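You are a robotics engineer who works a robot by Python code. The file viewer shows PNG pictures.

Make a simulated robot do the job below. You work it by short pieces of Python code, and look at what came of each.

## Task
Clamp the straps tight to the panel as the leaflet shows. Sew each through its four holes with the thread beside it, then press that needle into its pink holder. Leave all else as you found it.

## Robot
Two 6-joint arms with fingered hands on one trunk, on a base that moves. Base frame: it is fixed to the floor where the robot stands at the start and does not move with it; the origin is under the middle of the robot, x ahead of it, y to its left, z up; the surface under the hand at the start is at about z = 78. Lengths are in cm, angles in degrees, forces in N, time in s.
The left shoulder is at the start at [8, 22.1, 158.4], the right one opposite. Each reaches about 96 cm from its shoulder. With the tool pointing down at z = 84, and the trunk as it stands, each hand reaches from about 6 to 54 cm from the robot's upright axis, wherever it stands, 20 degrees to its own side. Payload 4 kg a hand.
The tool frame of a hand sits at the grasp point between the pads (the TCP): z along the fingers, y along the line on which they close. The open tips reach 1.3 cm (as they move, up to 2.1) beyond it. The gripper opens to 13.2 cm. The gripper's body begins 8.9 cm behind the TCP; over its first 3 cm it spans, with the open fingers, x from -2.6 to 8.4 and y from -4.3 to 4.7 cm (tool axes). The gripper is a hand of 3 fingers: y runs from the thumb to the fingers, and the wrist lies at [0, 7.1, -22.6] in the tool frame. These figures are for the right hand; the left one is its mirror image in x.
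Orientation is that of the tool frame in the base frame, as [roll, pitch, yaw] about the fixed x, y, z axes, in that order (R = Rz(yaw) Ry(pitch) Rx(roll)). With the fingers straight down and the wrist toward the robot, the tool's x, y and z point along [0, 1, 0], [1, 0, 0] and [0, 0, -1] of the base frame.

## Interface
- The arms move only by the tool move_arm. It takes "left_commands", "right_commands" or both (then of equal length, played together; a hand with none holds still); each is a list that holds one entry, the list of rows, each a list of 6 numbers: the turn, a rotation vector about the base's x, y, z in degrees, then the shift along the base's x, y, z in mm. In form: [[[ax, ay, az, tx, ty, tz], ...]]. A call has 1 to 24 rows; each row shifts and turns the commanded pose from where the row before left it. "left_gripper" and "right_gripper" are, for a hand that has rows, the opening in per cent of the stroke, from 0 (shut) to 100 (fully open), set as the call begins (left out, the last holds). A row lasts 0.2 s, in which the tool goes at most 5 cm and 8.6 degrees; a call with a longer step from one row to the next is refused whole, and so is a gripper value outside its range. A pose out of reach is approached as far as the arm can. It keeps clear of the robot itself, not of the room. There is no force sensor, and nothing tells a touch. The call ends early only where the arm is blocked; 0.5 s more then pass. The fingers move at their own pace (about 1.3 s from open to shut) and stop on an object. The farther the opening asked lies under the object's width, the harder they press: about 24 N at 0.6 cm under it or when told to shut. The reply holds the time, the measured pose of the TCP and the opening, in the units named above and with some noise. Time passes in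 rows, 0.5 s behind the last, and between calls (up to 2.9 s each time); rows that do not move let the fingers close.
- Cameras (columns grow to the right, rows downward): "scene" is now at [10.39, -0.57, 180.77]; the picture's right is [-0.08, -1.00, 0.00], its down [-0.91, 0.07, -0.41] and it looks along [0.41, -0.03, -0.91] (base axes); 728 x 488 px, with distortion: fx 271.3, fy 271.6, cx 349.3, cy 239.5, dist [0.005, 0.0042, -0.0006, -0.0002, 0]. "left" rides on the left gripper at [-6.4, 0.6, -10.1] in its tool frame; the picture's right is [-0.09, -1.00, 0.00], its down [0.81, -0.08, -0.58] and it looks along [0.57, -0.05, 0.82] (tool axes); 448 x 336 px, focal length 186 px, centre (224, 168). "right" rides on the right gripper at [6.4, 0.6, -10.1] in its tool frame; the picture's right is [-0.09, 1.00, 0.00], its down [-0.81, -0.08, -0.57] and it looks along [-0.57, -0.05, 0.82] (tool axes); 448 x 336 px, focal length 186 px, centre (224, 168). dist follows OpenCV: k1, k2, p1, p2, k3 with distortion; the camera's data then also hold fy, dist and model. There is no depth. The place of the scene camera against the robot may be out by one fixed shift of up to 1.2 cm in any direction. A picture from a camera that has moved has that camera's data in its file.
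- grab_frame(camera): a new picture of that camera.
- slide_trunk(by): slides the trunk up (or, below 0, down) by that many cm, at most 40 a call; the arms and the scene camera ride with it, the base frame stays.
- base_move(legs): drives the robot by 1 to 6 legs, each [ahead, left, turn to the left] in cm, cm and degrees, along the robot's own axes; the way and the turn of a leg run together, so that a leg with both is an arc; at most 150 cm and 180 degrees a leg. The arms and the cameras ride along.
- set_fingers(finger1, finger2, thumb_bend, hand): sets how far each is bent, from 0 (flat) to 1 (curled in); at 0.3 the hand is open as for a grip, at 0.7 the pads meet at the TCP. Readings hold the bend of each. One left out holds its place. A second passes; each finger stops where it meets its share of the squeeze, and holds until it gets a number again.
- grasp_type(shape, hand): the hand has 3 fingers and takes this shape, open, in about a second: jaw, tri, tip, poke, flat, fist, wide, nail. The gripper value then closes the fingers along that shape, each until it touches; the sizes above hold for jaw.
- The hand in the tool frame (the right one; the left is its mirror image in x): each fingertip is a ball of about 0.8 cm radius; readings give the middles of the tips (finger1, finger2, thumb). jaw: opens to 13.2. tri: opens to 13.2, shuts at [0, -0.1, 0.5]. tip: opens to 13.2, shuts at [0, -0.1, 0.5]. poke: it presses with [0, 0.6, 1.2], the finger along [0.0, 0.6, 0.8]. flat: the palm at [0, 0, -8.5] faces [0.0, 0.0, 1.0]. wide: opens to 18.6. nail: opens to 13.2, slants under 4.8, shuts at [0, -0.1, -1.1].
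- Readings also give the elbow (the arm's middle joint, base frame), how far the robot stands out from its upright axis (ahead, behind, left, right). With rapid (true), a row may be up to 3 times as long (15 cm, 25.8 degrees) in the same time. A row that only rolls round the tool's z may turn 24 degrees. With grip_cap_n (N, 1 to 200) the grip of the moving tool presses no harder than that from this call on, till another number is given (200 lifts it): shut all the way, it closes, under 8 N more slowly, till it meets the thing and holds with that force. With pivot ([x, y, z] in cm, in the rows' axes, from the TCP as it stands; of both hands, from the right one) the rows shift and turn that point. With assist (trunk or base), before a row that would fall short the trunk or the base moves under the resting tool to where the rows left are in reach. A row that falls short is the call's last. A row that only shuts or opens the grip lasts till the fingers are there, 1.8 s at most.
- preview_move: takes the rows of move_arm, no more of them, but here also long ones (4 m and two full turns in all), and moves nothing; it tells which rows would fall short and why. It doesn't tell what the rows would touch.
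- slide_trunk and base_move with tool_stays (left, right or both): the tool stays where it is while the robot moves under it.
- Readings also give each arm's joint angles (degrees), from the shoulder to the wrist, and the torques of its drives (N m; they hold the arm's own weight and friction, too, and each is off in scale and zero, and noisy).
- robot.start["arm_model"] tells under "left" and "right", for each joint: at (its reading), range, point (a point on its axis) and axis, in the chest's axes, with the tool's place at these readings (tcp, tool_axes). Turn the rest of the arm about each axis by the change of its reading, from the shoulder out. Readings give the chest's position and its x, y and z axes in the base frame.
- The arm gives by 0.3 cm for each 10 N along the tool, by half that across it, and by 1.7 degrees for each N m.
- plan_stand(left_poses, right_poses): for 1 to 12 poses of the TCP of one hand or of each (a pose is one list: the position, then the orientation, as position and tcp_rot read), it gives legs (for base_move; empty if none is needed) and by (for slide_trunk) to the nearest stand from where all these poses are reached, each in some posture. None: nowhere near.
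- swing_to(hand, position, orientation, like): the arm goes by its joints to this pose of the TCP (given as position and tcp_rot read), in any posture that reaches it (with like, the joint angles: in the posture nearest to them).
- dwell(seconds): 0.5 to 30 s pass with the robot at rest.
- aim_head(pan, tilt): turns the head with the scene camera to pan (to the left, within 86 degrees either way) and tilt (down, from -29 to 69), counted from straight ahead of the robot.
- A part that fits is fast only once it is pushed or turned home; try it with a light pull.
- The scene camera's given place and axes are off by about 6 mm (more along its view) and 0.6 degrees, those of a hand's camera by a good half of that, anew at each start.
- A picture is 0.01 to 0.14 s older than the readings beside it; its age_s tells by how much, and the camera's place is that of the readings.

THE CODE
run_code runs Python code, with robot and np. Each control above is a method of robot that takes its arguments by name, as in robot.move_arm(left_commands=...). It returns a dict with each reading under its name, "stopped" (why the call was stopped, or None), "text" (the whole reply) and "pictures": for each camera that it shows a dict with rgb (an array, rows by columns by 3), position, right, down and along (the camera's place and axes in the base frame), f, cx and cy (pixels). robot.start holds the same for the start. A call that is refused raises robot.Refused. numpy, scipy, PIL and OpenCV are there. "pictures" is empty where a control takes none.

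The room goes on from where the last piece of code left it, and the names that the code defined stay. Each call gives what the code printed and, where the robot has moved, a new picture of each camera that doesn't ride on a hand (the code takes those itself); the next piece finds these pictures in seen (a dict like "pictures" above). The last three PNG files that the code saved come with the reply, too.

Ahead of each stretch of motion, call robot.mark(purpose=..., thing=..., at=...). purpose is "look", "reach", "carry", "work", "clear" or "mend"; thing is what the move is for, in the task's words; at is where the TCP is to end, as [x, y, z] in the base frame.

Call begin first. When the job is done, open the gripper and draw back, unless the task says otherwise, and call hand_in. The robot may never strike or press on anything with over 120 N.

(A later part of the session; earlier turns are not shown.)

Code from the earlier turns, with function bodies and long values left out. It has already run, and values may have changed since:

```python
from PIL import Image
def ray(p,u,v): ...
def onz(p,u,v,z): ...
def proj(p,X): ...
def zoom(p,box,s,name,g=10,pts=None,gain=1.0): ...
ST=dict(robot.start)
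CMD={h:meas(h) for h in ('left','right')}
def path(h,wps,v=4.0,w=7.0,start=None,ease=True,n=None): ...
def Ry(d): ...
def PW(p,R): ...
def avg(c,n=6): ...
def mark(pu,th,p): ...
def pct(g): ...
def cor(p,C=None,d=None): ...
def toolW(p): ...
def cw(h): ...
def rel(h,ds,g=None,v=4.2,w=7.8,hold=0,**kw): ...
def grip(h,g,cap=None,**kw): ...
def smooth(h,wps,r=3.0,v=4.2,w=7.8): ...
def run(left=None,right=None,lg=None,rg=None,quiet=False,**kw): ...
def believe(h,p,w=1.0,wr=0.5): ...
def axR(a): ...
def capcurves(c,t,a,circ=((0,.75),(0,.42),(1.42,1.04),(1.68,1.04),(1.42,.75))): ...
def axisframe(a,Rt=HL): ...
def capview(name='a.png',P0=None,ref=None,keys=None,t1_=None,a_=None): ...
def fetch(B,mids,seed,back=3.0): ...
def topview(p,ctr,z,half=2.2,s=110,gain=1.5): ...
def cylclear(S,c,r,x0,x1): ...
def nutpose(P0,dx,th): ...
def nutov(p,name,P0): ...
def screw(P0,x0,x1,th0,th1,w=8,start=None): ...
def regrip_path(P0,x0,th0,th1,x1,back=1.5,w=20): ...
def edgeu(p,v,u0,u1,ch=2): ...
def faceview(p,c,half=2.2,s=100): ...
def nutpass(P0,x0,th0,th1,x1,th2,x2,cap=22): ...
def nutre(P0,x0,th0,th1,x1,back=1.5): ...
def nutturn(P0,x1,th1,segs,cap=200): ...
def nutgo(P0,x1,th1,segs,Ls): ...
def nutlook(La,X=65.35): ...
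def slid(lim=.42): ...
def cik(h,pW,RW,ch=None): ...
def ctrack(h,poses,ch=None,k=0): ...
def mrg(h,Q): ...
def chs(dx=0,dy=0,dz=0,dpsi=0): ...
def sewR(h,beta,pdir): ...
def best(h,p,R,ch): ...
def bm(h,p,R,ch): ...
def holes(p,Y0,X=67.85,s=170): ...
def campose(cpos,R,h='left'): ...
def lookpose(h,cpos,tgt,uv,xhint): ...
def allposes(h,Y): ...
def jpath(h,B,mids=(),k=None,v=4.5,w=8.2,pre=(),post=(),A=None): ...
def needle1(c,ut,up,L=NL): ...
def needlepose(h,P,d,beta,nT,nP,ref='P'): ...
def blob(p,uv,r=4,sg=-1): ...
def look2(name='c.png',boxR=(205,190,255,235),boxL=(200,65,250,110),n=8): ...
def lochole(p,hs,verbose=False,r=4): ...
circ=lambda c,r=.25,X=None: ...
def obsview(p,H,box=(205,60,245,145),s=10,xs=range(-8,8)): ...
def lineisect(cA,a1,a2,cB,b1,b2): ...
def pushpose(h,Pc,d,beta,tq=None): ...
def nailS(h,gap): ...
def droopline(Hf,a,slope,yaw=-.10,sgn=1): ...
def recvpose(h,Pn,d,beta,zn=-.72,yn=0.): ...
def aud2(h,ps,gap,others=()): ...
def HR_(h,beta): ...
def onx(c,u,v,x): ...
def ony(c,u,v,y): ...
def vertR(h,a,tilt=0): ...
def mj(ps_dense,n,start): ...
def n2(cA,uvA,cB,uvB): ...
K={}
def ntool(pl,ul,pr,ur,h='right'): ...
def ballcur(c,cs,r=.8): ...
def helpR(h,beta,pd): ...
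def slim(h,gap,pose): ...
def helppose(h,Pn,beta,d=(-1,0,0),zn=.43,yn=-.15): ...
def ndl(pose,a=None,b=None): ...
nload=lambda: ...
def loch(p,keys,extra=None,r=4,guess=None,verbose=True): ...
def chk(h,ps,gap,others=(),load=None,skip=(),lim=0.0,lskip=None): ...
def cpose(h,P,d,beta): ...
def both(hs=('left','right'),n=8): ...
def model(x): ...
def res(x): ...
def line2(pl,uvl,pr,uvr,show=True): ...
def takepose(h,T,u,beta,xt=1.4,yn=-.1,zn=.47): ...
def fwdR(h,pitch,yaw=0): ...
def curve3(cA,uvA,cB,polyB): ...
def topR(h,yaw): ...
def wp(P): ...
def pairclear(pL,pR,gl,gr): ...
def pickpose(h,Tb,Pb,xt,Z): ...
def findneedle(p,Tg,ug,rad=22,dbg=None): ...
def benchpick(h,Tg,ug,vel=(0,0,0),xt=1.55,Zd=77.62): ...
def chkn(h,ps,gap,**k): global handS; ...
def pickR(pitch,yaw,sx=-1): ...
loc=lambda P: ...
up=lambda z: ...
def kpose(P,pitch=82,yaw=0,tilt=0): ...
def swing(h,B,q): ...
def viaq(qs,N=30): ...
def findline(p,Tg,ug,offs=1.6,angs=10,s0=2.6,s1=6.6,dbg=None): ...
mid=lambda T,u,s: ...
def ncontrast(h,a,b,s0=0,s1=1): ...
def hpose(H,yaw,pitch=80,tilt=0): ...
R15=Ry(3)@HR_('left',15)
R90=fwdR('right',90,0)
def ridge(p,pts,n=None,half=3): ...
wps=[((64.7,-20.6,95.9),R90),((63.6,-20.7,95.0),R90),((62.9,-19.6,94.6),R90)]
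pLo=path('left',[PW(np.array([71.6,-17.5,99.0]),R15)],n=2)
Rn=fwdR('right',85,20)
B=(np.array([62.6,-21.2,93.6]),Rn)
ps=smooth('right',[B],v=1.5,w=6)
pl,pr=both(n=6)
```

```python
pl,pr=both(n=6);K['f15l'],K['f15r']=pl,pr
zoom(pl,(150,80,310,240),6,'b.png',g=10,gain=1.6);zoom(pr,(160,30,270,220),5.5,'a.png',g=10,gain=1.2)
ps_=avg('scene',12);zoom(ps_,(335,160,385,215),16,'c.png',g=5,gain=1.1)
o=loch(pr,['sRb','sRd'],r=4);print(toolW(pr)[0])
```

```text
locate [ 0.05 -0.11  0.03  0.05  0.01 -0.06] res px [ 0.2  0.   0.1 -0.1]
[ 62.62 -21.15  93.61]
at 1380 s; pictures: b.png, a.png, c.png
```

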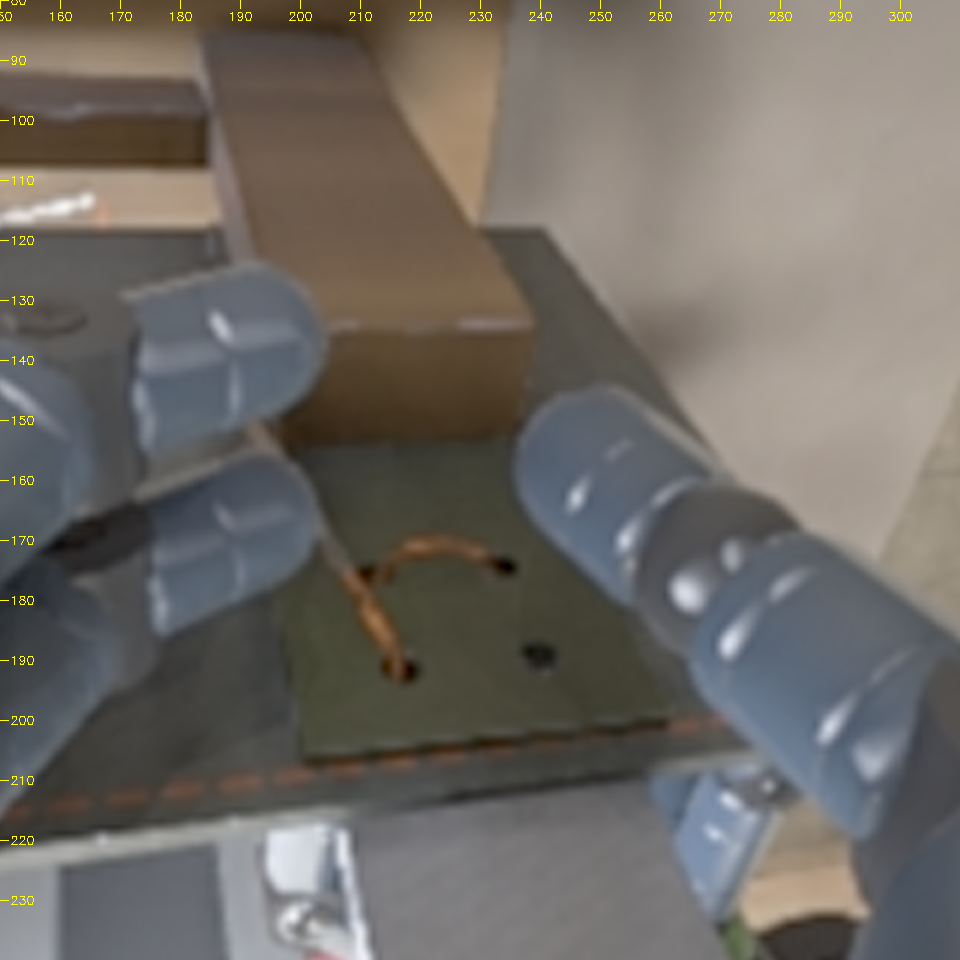

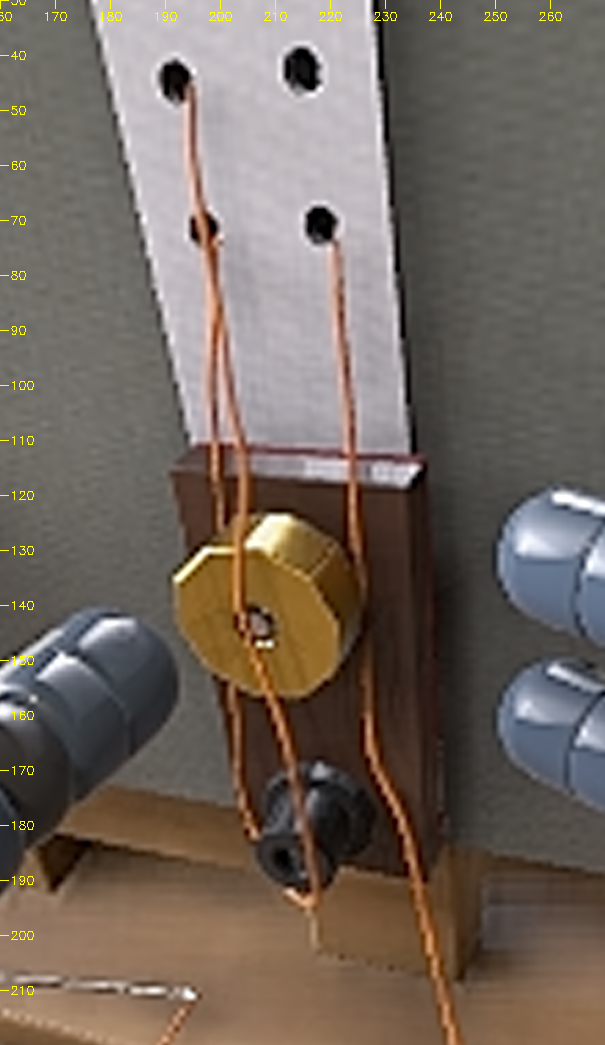

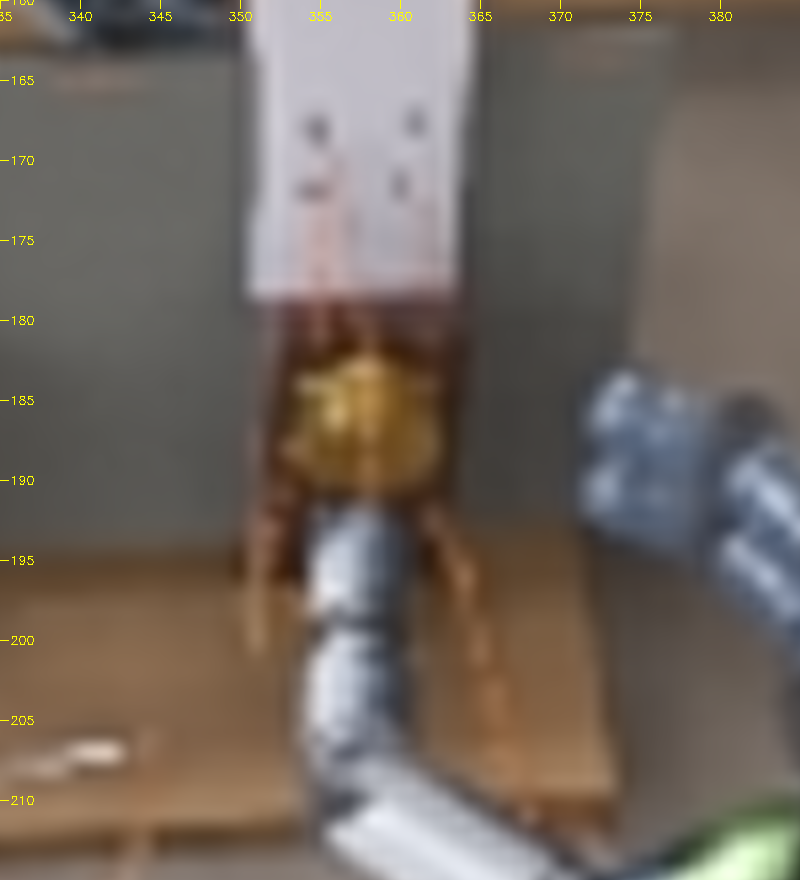

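```python
c=cor(pr)
for uv,X in [((204,129),65.2),((203.5,115),65.6),((201.5,100),66.05),((199,85),66.5),((196,65),67.0)]: print(onx(c,*uv,X))
believe('right',pr)
R80=fwdR('right',80,0)
ps=smooth('right',[((63.8,-18.8,96.3),R80),((65.0,-18.4,96.4),R80),((66.3,-18.4,96.25),R80)],r=1,v=1.3,w=6)
assert chk('right',ps,1.2,lim=-0.1)
mark('mend','right thread: a-strand of the front loop',(66.3,-18.4,96.25))
run(right=ps,rg=pct(1.2),grip_cap_n=6)
pr=avg('right',3);K['f16r']=pr
zoom(pr,(170,80,290,220),7,'a.png',g=10,gain=1.2)
```

```text
[ 65.2  -18.74  93.85]
[ 65.6  -18.71  94.85]
[ 66.05 -18.52  95.84]
[ 66.5  -18.29  96.8 ]
[ 67.   -18.07  98.04]
right 7 rows env (np.float64(-0.15), 'stackR', array([ 66.3, -18.4,  96.2])) other 9.0 load (9, '') margin 44 err 0.01
Traceback (most recent call last):
  File "code521", line 6, in <module>
    assert chk('right',ps,1.2,lim=-0.1)
           ~~~^^^^^^^^^^^^^^^^^^^^^^^^^
AssertionError
at 1380 s; pictures: none, as the robot has not moved
```

```python
ps=smooth('right',[((63.8,-18.9,96.5),R80),((65.0,-18.55,96.6),R80),((66.28,-18.55,96.5),R80)],r=1,v=1.3,w=6)
assert chk('right',ps,1.2,lim=-0.1)
mark('mend','right thread: a-strand of the front loop',(66.3,-18.5,96.5))
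run(right=ps,rg=pct(1.2),grip_cap_n=6)
pr=avg('right',3);K['f16r']=pr
zoom(pr,(170,80,290,220),7,'a.png',g=10,gain=1.2)
```

```text
right 7 rows env (np.float64(0.09), 'strapR', array([ 66.3, -18.5,  96.5])) other 9.0 load (9, '') margin 44 err 0.01
t 1381.7
right W [ 66.18 -18.54  96.48] err [-0.1   0.01 -0.02] rot err [ 0.02 -0.03 -0.06] gap 1.27 q [-16.   -9.8 101.3  68.8 -25.1  26.3]
at 1382 s; pictures: scene, a.png
```

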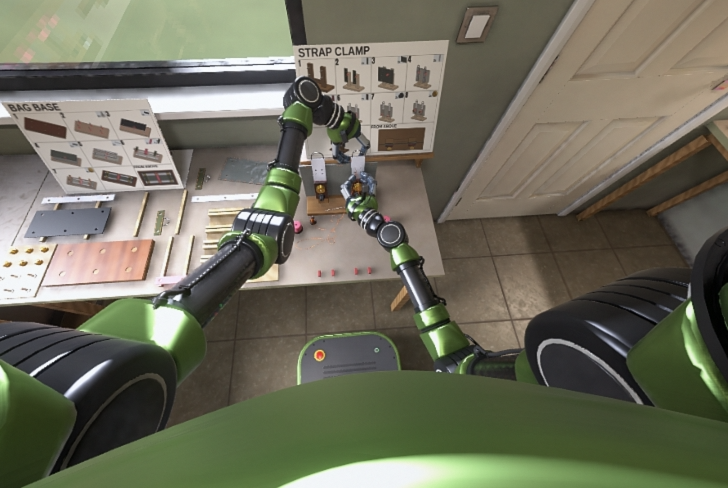

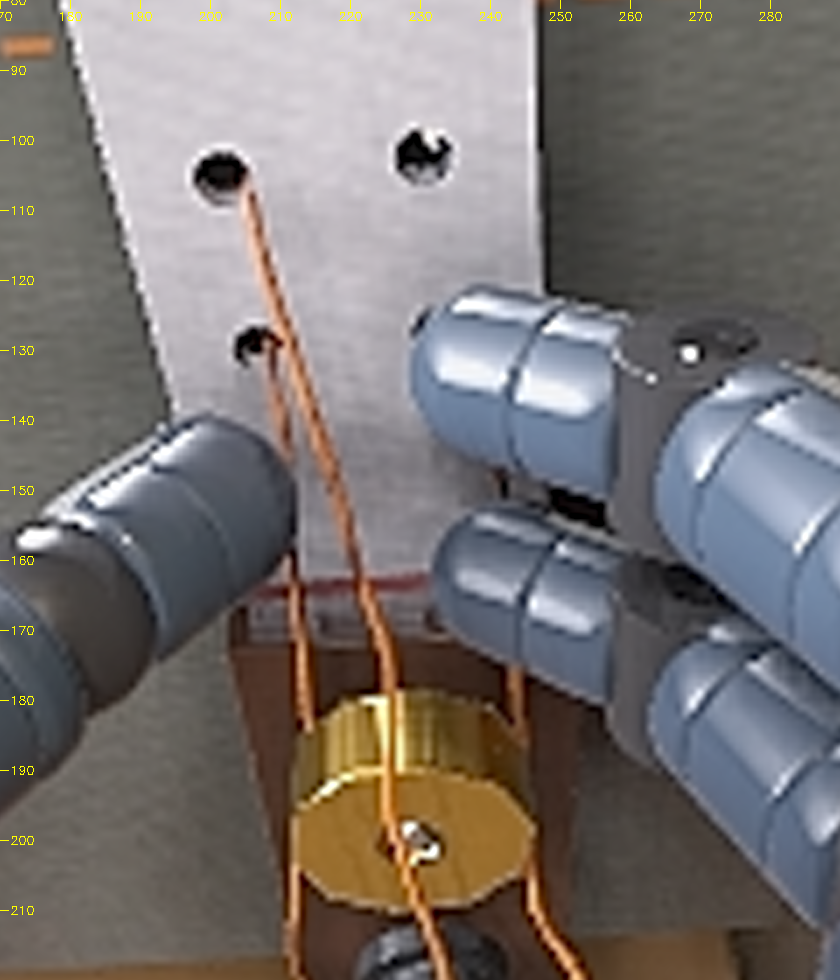

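```python
grip('right',0,cap=7)
run(right=[CMD['right']]*1,quiet=True);print(ST['right_fingertips'])
pr=avg('right',3);K['f17r']=pr
zoom(pr,(170,80,290,220),7,'a.png',g=10,gain=1.2)
ps=smooth('right',[((64.6,-18.4,96.4),R80),((63.6,-17.6,95.6),R80)],r=1,v=0.8)
assert chk('right',ps,0,lim=-0.1)
run(right=ps)
pl,pr=both(n=3);K['f18r']=pr
zoom(pr,(140,50,310,240),5.5,'b.png',g=10,gain=1.2);zoom(pl,(150,80,310,240),5,'c.png',g=10,gain=1.6)
```

```text
t 1385.7 gap 0.0 [[1.17, 1.21, 0.46], [-1.26, 0.46, 0.62], [0.03, -0.37, 0.42]] [0.67, 0.71, 0.7]
[[1.27, 1.07, 0.51], [-1.14, 0.47, 0.62], [0.0, -0.27, 0.4]]
right 5 rows env (np.float64(0.16), 'stackR', array([ 66.1, -18.5,  96.5])) other 9.0 load (9, '') margin 45 err 0.01
t 1388.2
right W [ 63.63 -17.55  95.61] err [0.03 0.05 0.01] rot err [-0.01 -0.01 -0.02] gap 0.0 q [-19.1 -12.8 102.7  70.1 -21.6  24.7]
at 1388 s; pictures: scene, a.png, b.png, c.png
```

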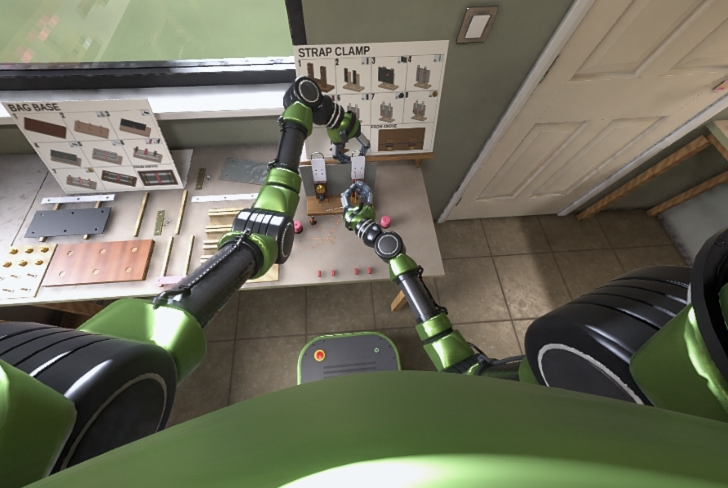

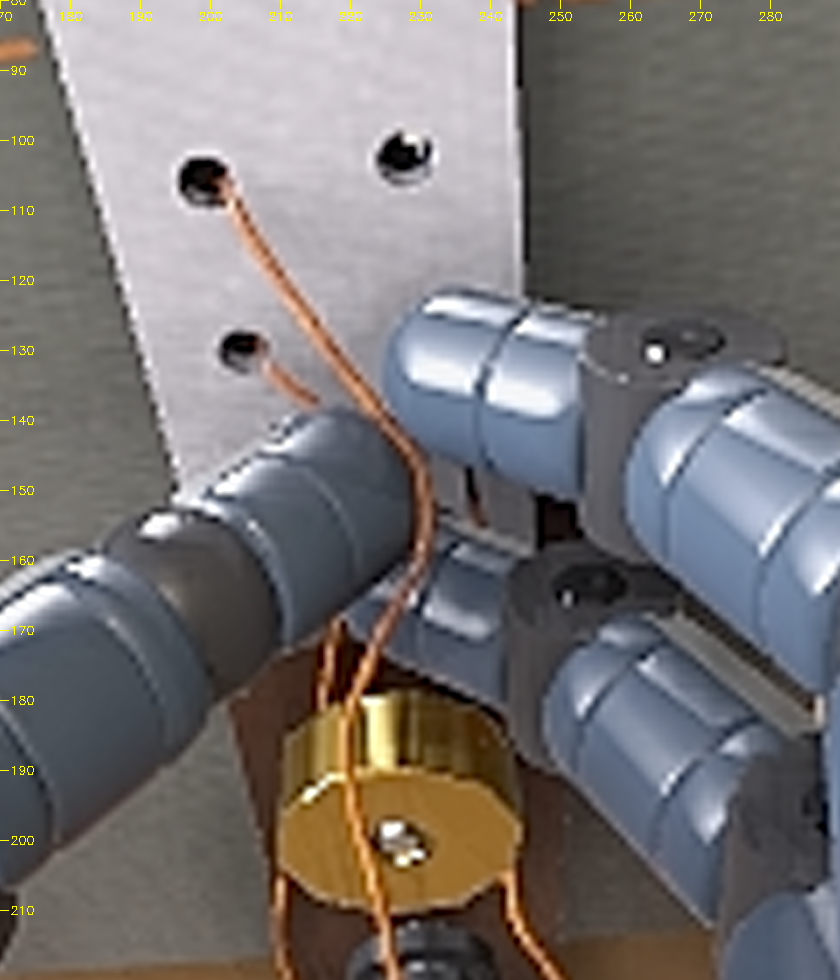

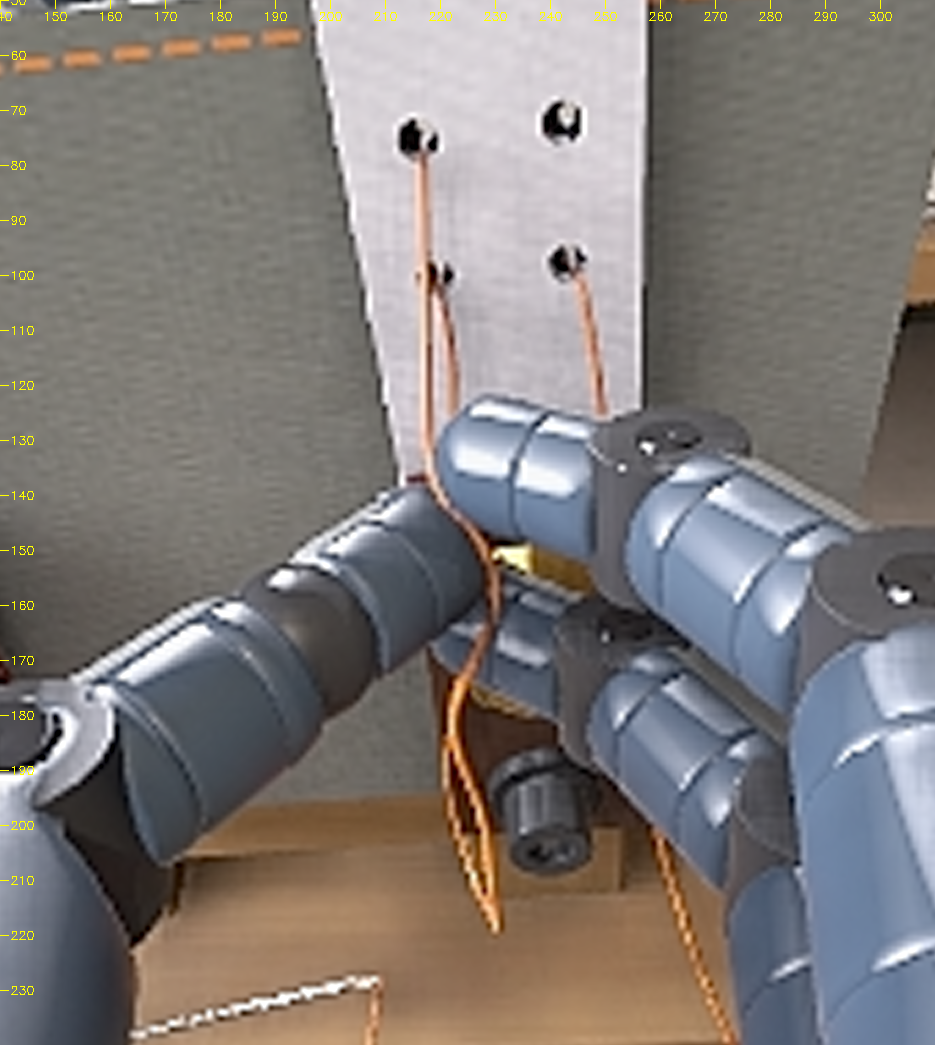

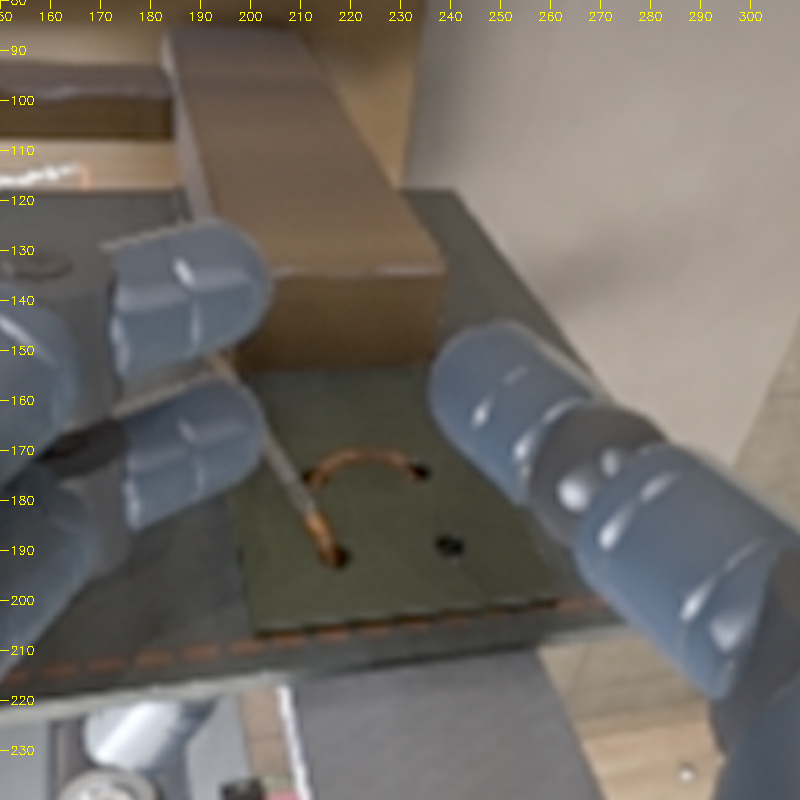

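```python
pl=avg('left',12);K['f19l']=pl
o=loch(pl,['bRb','bRd','bRa'],r=3);c=cor(pl);print(toolW(pl)[0],c['position'])
zoom(pl,(140,90,250,200),9,'a.png',g=10,gain=1.7,pts=None)
for X in (69,69.3,69.6,70): print(X,onx(c,211.5,183,X))
for Z in (93,94,94.4,95,96): print(Z,onz(c,192.5,151.5,Z))
print(proj(c,[[70.8,-16.7,94.3],[68.73,-16.7,94.3],[70.8,-16.7,84.3]]))
```

```text
locate [ 0.02  0.05 -0.02  0.   -0.01 -0.01] res px [ 0.4  0.1 -0.1 -0.1 -0.4 -0.1]
[ 71.63 -17.52  99.12] [ 78.67 -14.55 108.58]
69 [ 69.   -17.31  98.53]
69.3 [ 69.3  -17.23  98.84]
69.6 [ 69.6  -17.14  99.15]
70 [ 70.   -17.03  99.57]
93 [ 68.24 -16.57  93.  ]
94 [ 68.91 -16.44  94.  ]
94.4 [ 69.18 -16.39  94.4 ]
95 [ 69.58 -16.31  95.  ]
96 [ 70.25 -16.18  96.  ]
[[196.11 134.92]
 [195.66 154.78]
 [184.99  96.2 ]]
at 1391 s; pictures: a.png
```

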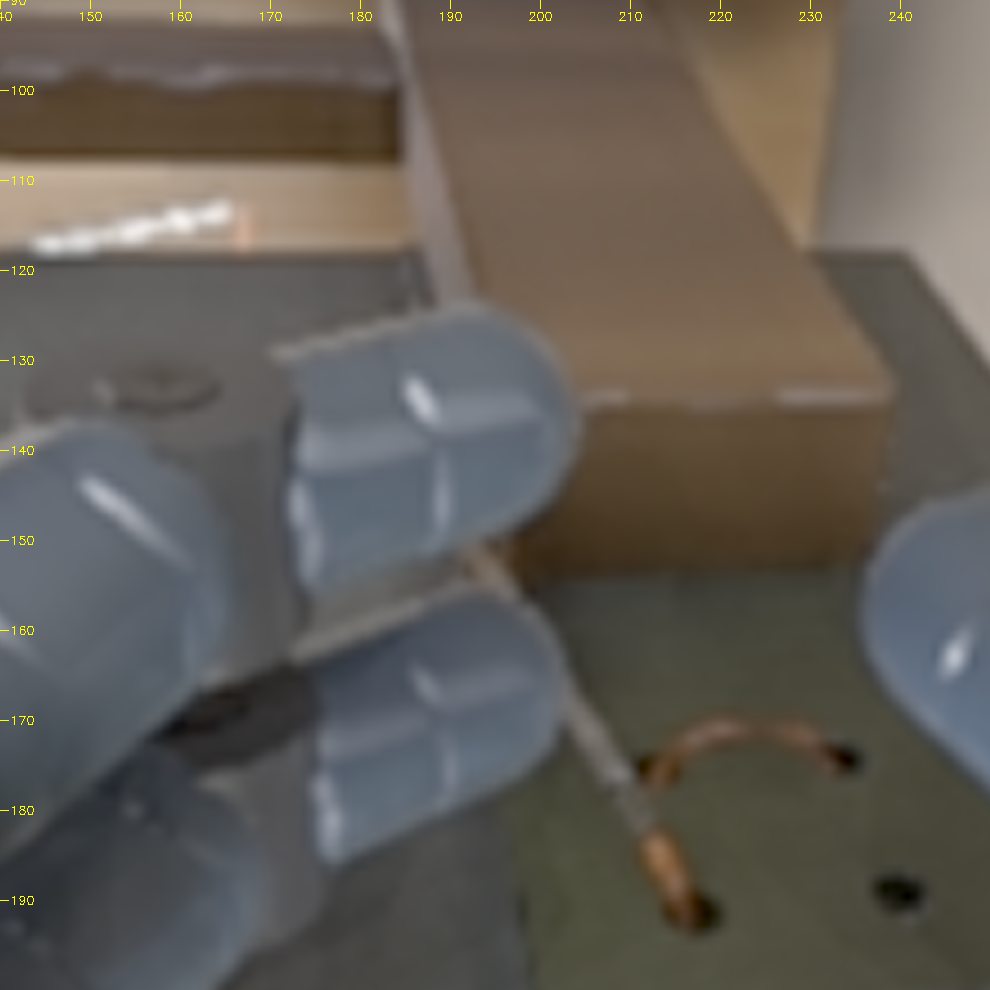

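```python
mark('mend','right needle: lever it off the panel by its thread',(61,-16.8,98.3))
ps=smooth('right',[((62.9,-17.2,97.0),R80),((61.6,-16.9,98.2),R80)],r=1,v=0.8)
assert chk('right',ps,0)
run(right=ps,left=[CMD['left']],lg=pct(3.6),grip_cap_n=7)
def look2(tag,lbox=(150,80,310,240),rbox=(140,30,310,260)):
    pl,pr=both(n=4);K[tag+'l'],K[tag+'r']=pl,pr
    a=zoom(pl,lbox,800/(lbox[3]-lbox[1]),None,g=10,gain=1.6);b=zoom(pr,rbox,800/(rbox[3]-rbox[1]),None,g=10,gain=1.2)
    h=min(len(a),len(b));Image.fromarray(np.hstack([a[:h],b[:h]])).save('a.png');return pl,pr
pl,pr=look2('g1')
```

```text
right 6 rows env (np.float64(0.74), 'nutR', array([ 63.5, -17.6,  95.7])) other 9.0 load (9, '') margin 38 err 0.01
t 1392.9
left W [ 71.6  -17.57  99.15] err [-0.   -0.07  0.15] rot err [0.14 0.14 0.14] gap 3.38 q [-14.5  40.3  63.6  53.2 -88.6 111.5]
right W [ 61.69 -16.91  98.25] err [ 0.09 -0.01  0.05] rot err [ 0.08 -0.06  0.01] gap 0.0 q [-21.8 -15.6 109.3  58.1 -20.9  37.7]
at 1393 s; pictures: scene, a.png
```

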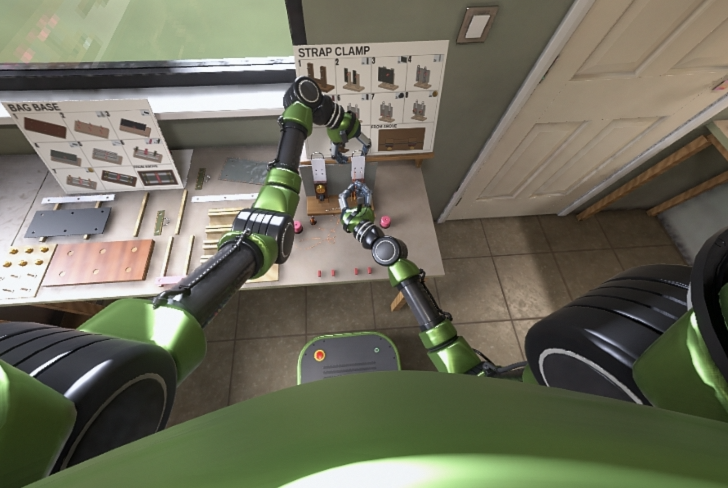

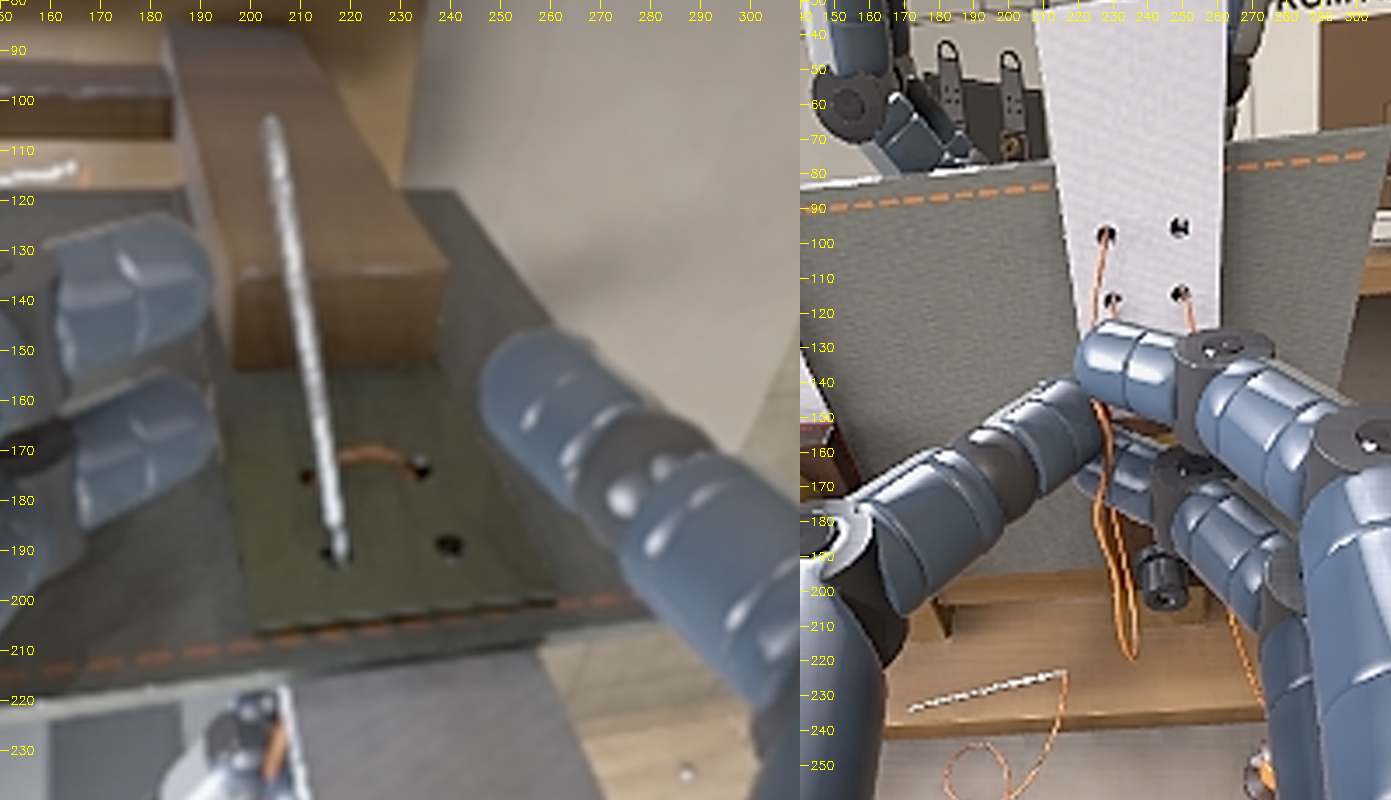

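```python
o=loch(pl,['bRb','bRd'],r=3);c=cor(pl);print(toolW(pl)[0])
T=onx(c,218,193,68.75);print(T)
def onsphere(c,u,v,C,r):
    d=ray(c,u,v);o=np.array(c['position'])-C;b=o@d;q=b*b-(o@o-r*r)
    return [np.array(c['position'])+d*(-b+s*np.sqrt(max(q,0))) for s in (-1,1)],q
print(onsphere(c,203.8,102.5,T,7.25))
zoom(pl,(185,90,245,200),9,'a.png',g=10,gain=1.3)
```

```text
locate [ 0.02  0.04 -0.02  0.02 -0.01 -0.01] res px [ 0.2  0.2 -0.3 -0.3]
[ 71.61 -17.53  99.12]
[ 68.75 -17.65  99.41]
([array([ 75.76, -16.1 , 100.42]), array([ 73.45, -17.33,  93.89])], np.float64(12.359793796875039))
at 1393 s; pictures: a.png
```

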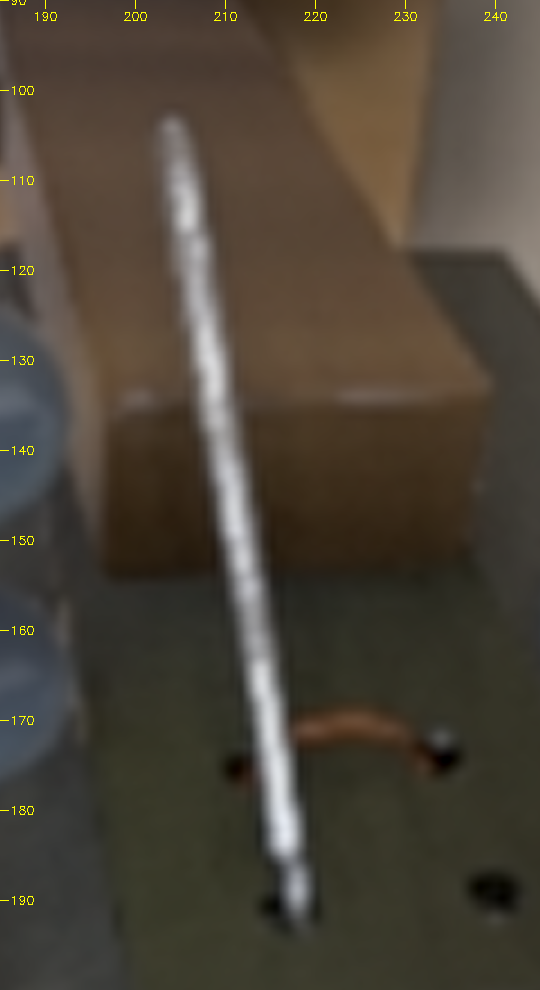

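```python
believe('left',pl)
B=(np.array([70.9,-18.15,96.2]),R15)
ps=smooth('left',[((71.3,-17.7,97.2),R15),B],r=1,v=0.8)
assert chk('left',ps,1.6,lim=-0.1)
mark('mend','right thread behind hole a',B[0])
run(left=ps,lg=pct(1.6),quiet=True)
pl=avg('left',3);zoom(pl,(150,80,310,240),5,'b.png',g=10,gain=1.5)
ps=smooth('right',[((63.5,-17.2,98.6),R80),((66.0,-17.5,98.7),R80)],r=1,v=0.35)
assert chk('right',ps,0,lim=0.1)
run(right=ps)
pl,pr=look2('g2')
```

```text
left 5 rows env (np.float64(0.11), 'stripR', array([ 70.9, -18.1,  96.2])) other 9.0 load (9, '') margin 27 err 0.01
right 14 rows env (np.float64(0.37), 'strapR', array([ 66. , -17.5,  98.7])) other 9.0 load (9, '') margin 38 err 0.01
t 1398.3
right W [ 66.12 -17.47  98.62] err [ 0.12  0.03 -0.08] rot err [0.12 0.   0.01] gap 0.0 q [-17.8  -9.8 105.1  60.  -25.2  35.9]
at 1398 s; pictures: scene, b.png, a.png
```

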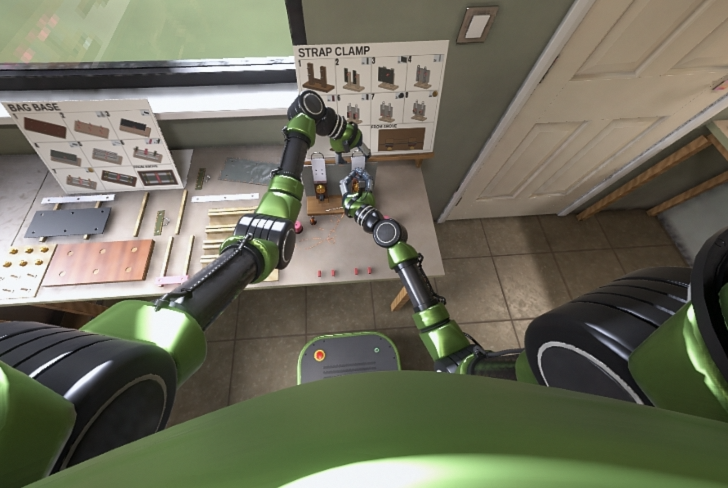

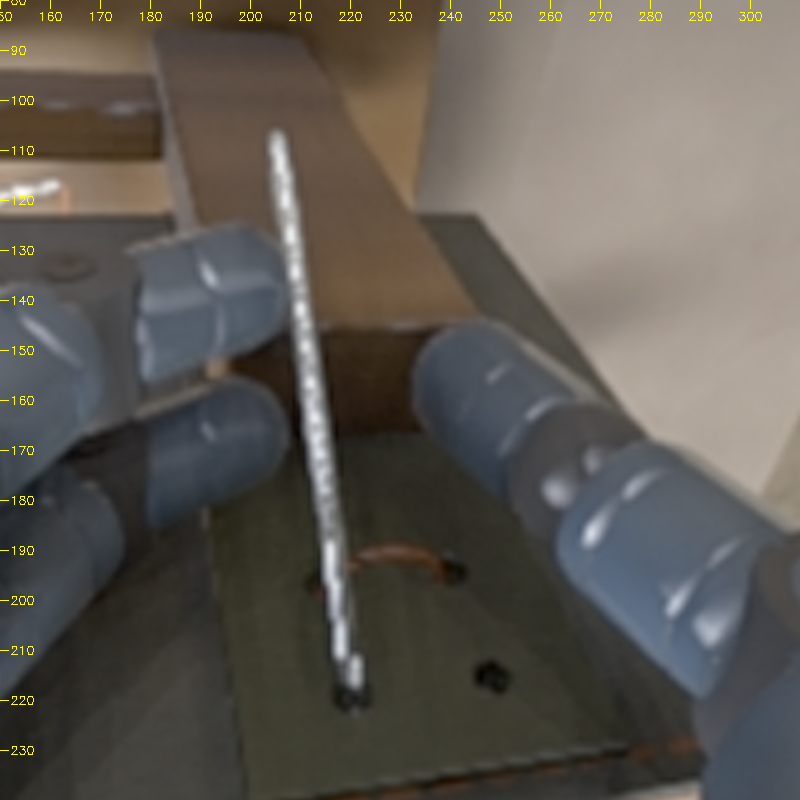

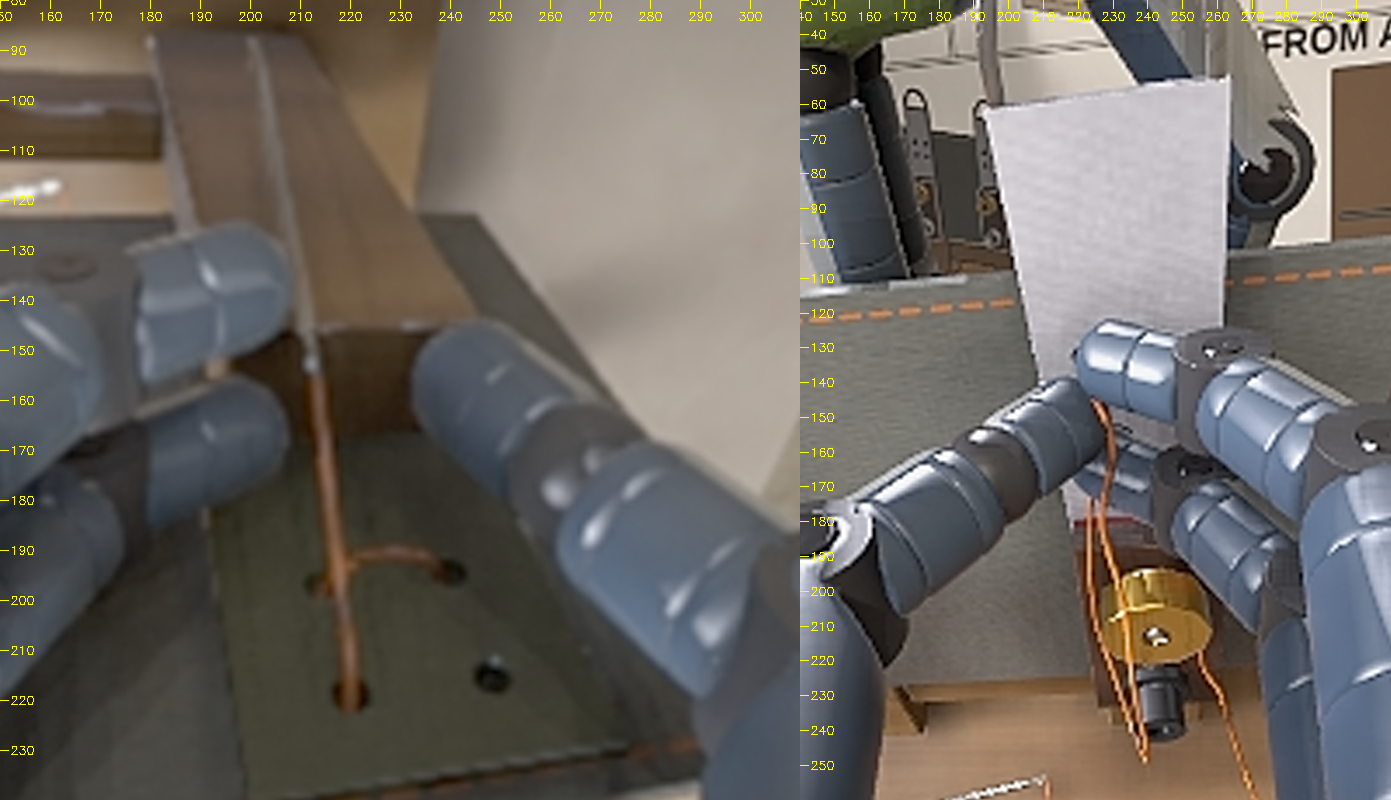

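```python
rel('left',[(-0.03,0.6,-0.08)],v=0.4,quiet=True)
pl=avg('left',3);zoom(pl,(160,90,300,230),5,'b.png',g=10,gain=1.6)
grip('left',0,cap=7)
r=run(left=[CMD['left']]*2,quiet=True);print(ST['left_finger_gap'],ST['left_fingertips'])
pl=avg('left',6);K['g3l']=pl
zoom(pl,(160,90,300,230),5,'a.png',g=10,gain=1.7)
```

```text
t 1403.6 gap 0.0 [[-1.27, 0.42, 0.45], [1.24, 1.21, 0.65], [-0.02, -0.42, 0.12]] [0.72, 0.67, 0.72]
0.0 [[-1.27, 0.42, 0.45], [1.17, 1.11, 0.6], [-0.02, -0.42, 0.12]]
at 1404 s; pictures: scene, b.png, a.png
```

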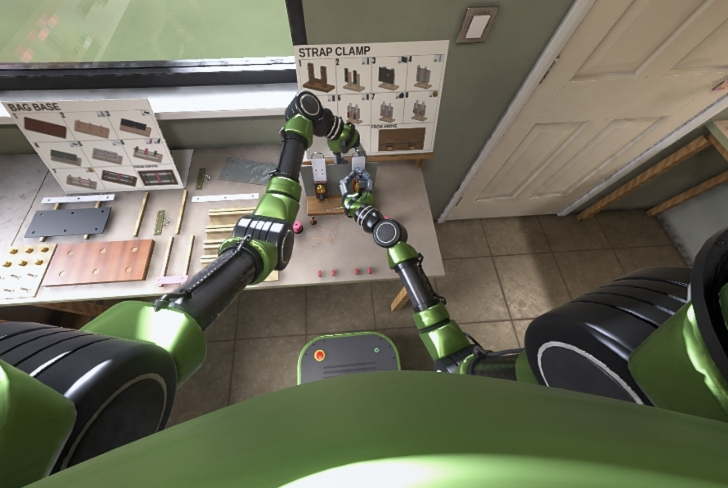

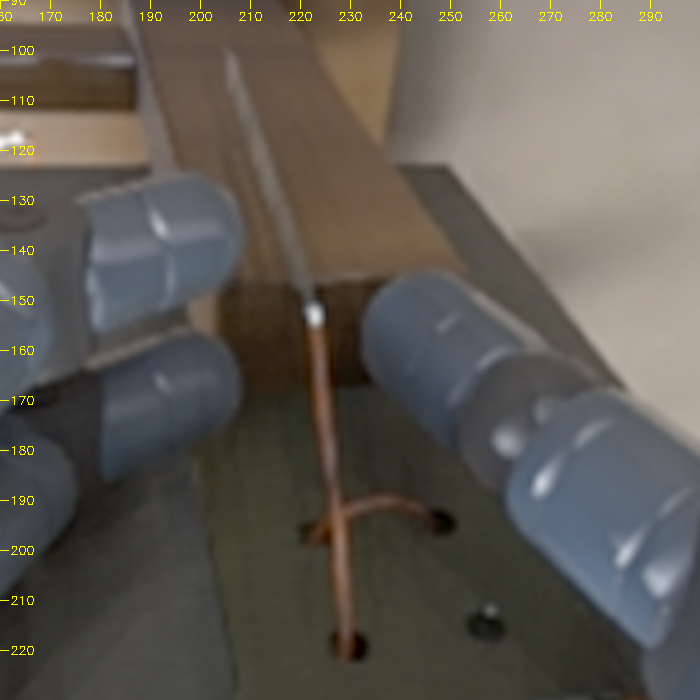

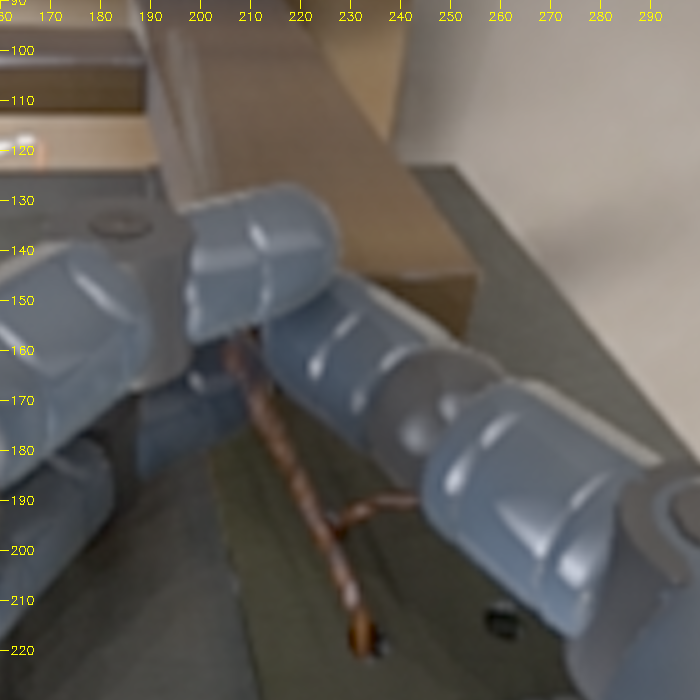

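```python
pl=avg('left',14);K['g4l']=pl
zoom(pl,(175,85,250,200),9,'a.png',g=5,gain=1.7)
r=robot.dwell(seconds=0.5) if 0 else None
o=loch(pl,['bRb'],r=3,verbose=True);c=cor(pl);t,R=toolW(pl);print(t)
tips=np.array(ST['left_fingertips'])@R.T+t;print(tips,proj(c,tips))
```

```text
locate [ 0.06 -0.06 -0.04  0.02  0.01  0.02] res px [ 0.1 -0.2]
[ 71.04 -17.27  96.17]
[[ 72.28 -16.98  95.56]
 [ 69.83 -16.35  95.37]
 [ 71.06 -17.7   96.16]] [[214.4  138.01]
 [202.53 167.35]
 [225.69 158.56]]
at 1408 s; pictures: a.png
```

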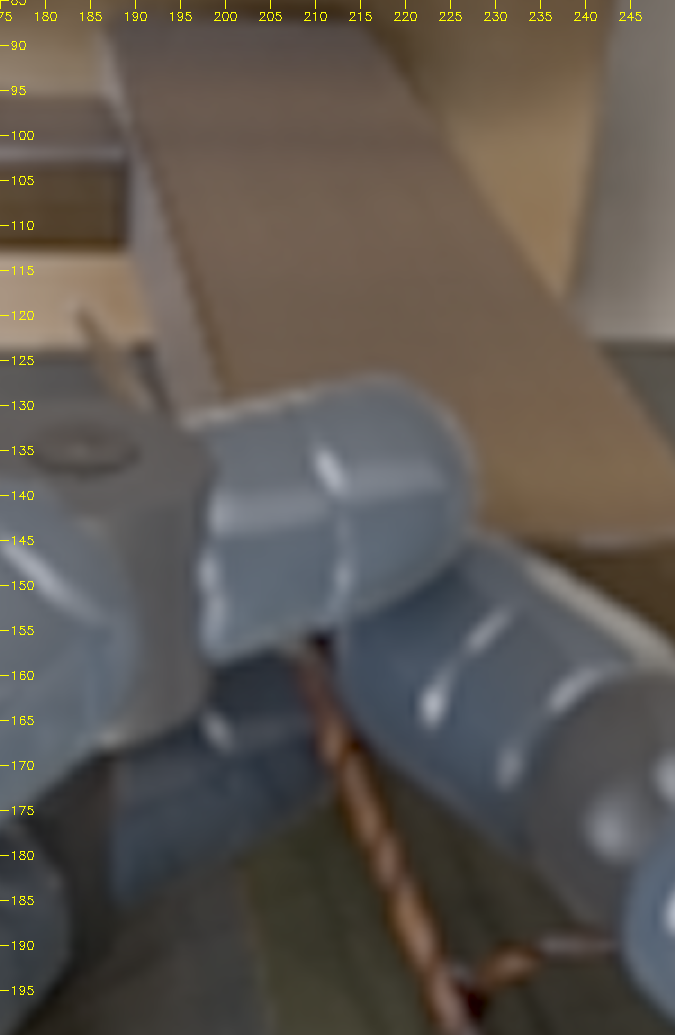

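```python
rel('left',[(0.1,0.15,0.7)],v=0.35,hold=3);print(ST['left_fingertips'])
pl=avg('left',8);K['g5l']=pl
zoom(pl,(165,85,260,225),7,'a.png',g=5,gain=1.7)
```

```text
t 1412.1
left W [ 70.96 -17.26  96.9 ] err [-0.01  0.14  0.08] rot err [-0.02 -0.16 -0.03] gap 0.0 q [-14.4  38.4  63.1  53.4 -87.2 109.3]
[[-1.27, 0.42, 0.45], [1.14, 0.53, 0.39], [-0.02, -0.42, 0.12]]
at 1412 s; pictures: scene, a.png
```

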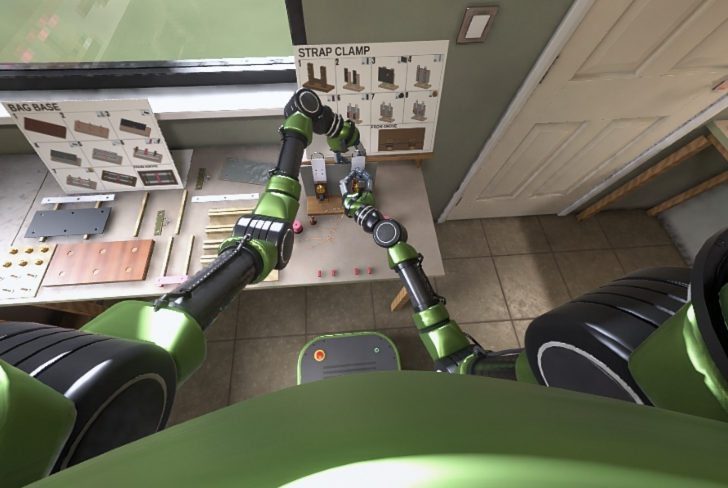

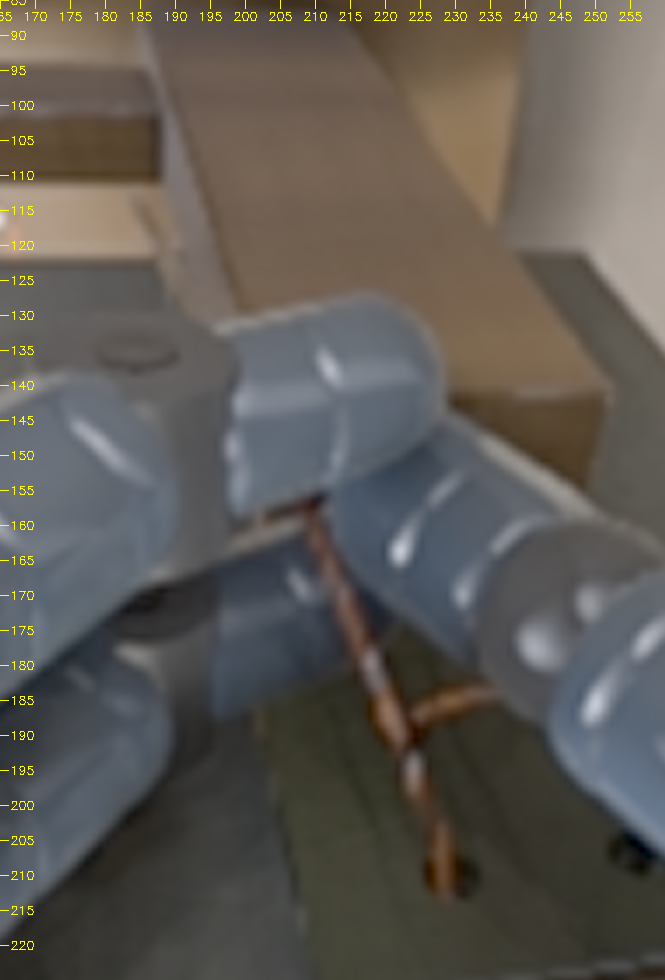

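```python
R22=Ry(3)@HR_('left',22)
wps=[((72.1,-17.4,96.7),R15),((72.1,-18.6,96.5),R22),((70.9,-18.6,96.4),R22)]
ps=smooth('left',wps,r=0.6,v=0.5,w=4)
assert chk('left',ps,1.4,lim=-0.1)
p,R=cw('right')
run(left=ps,right=[PW(p+[0.2,0,0.1],R)],quiet=True)
pl=avg('left',3);zoom(pl,(160,80,300,230),5,'b.png',g=10,gain=1.6)
grip('left',1.5,cap=7)
pl=avg('left',6);K['g6l']=pl
zoom(pl,(160,80,300,230),5,'a.png',g=10,gain=1.6)
```

```text
left 8 rows env (np.float64(0.1), 'stripR', array([ 70.9, -18.6,  96.4])) other 9.0 load (9, '') margin 29 err 0.01
t 1418.4 gap 1.4 [[-1.25, 1.5, 0.49], [1.16, 1.5, 0.59], [0.1, -1.68, 0.38]] [0.66, 0.65, 0.66]
at 1418 s; pictures: scene, b.png, a.png
```

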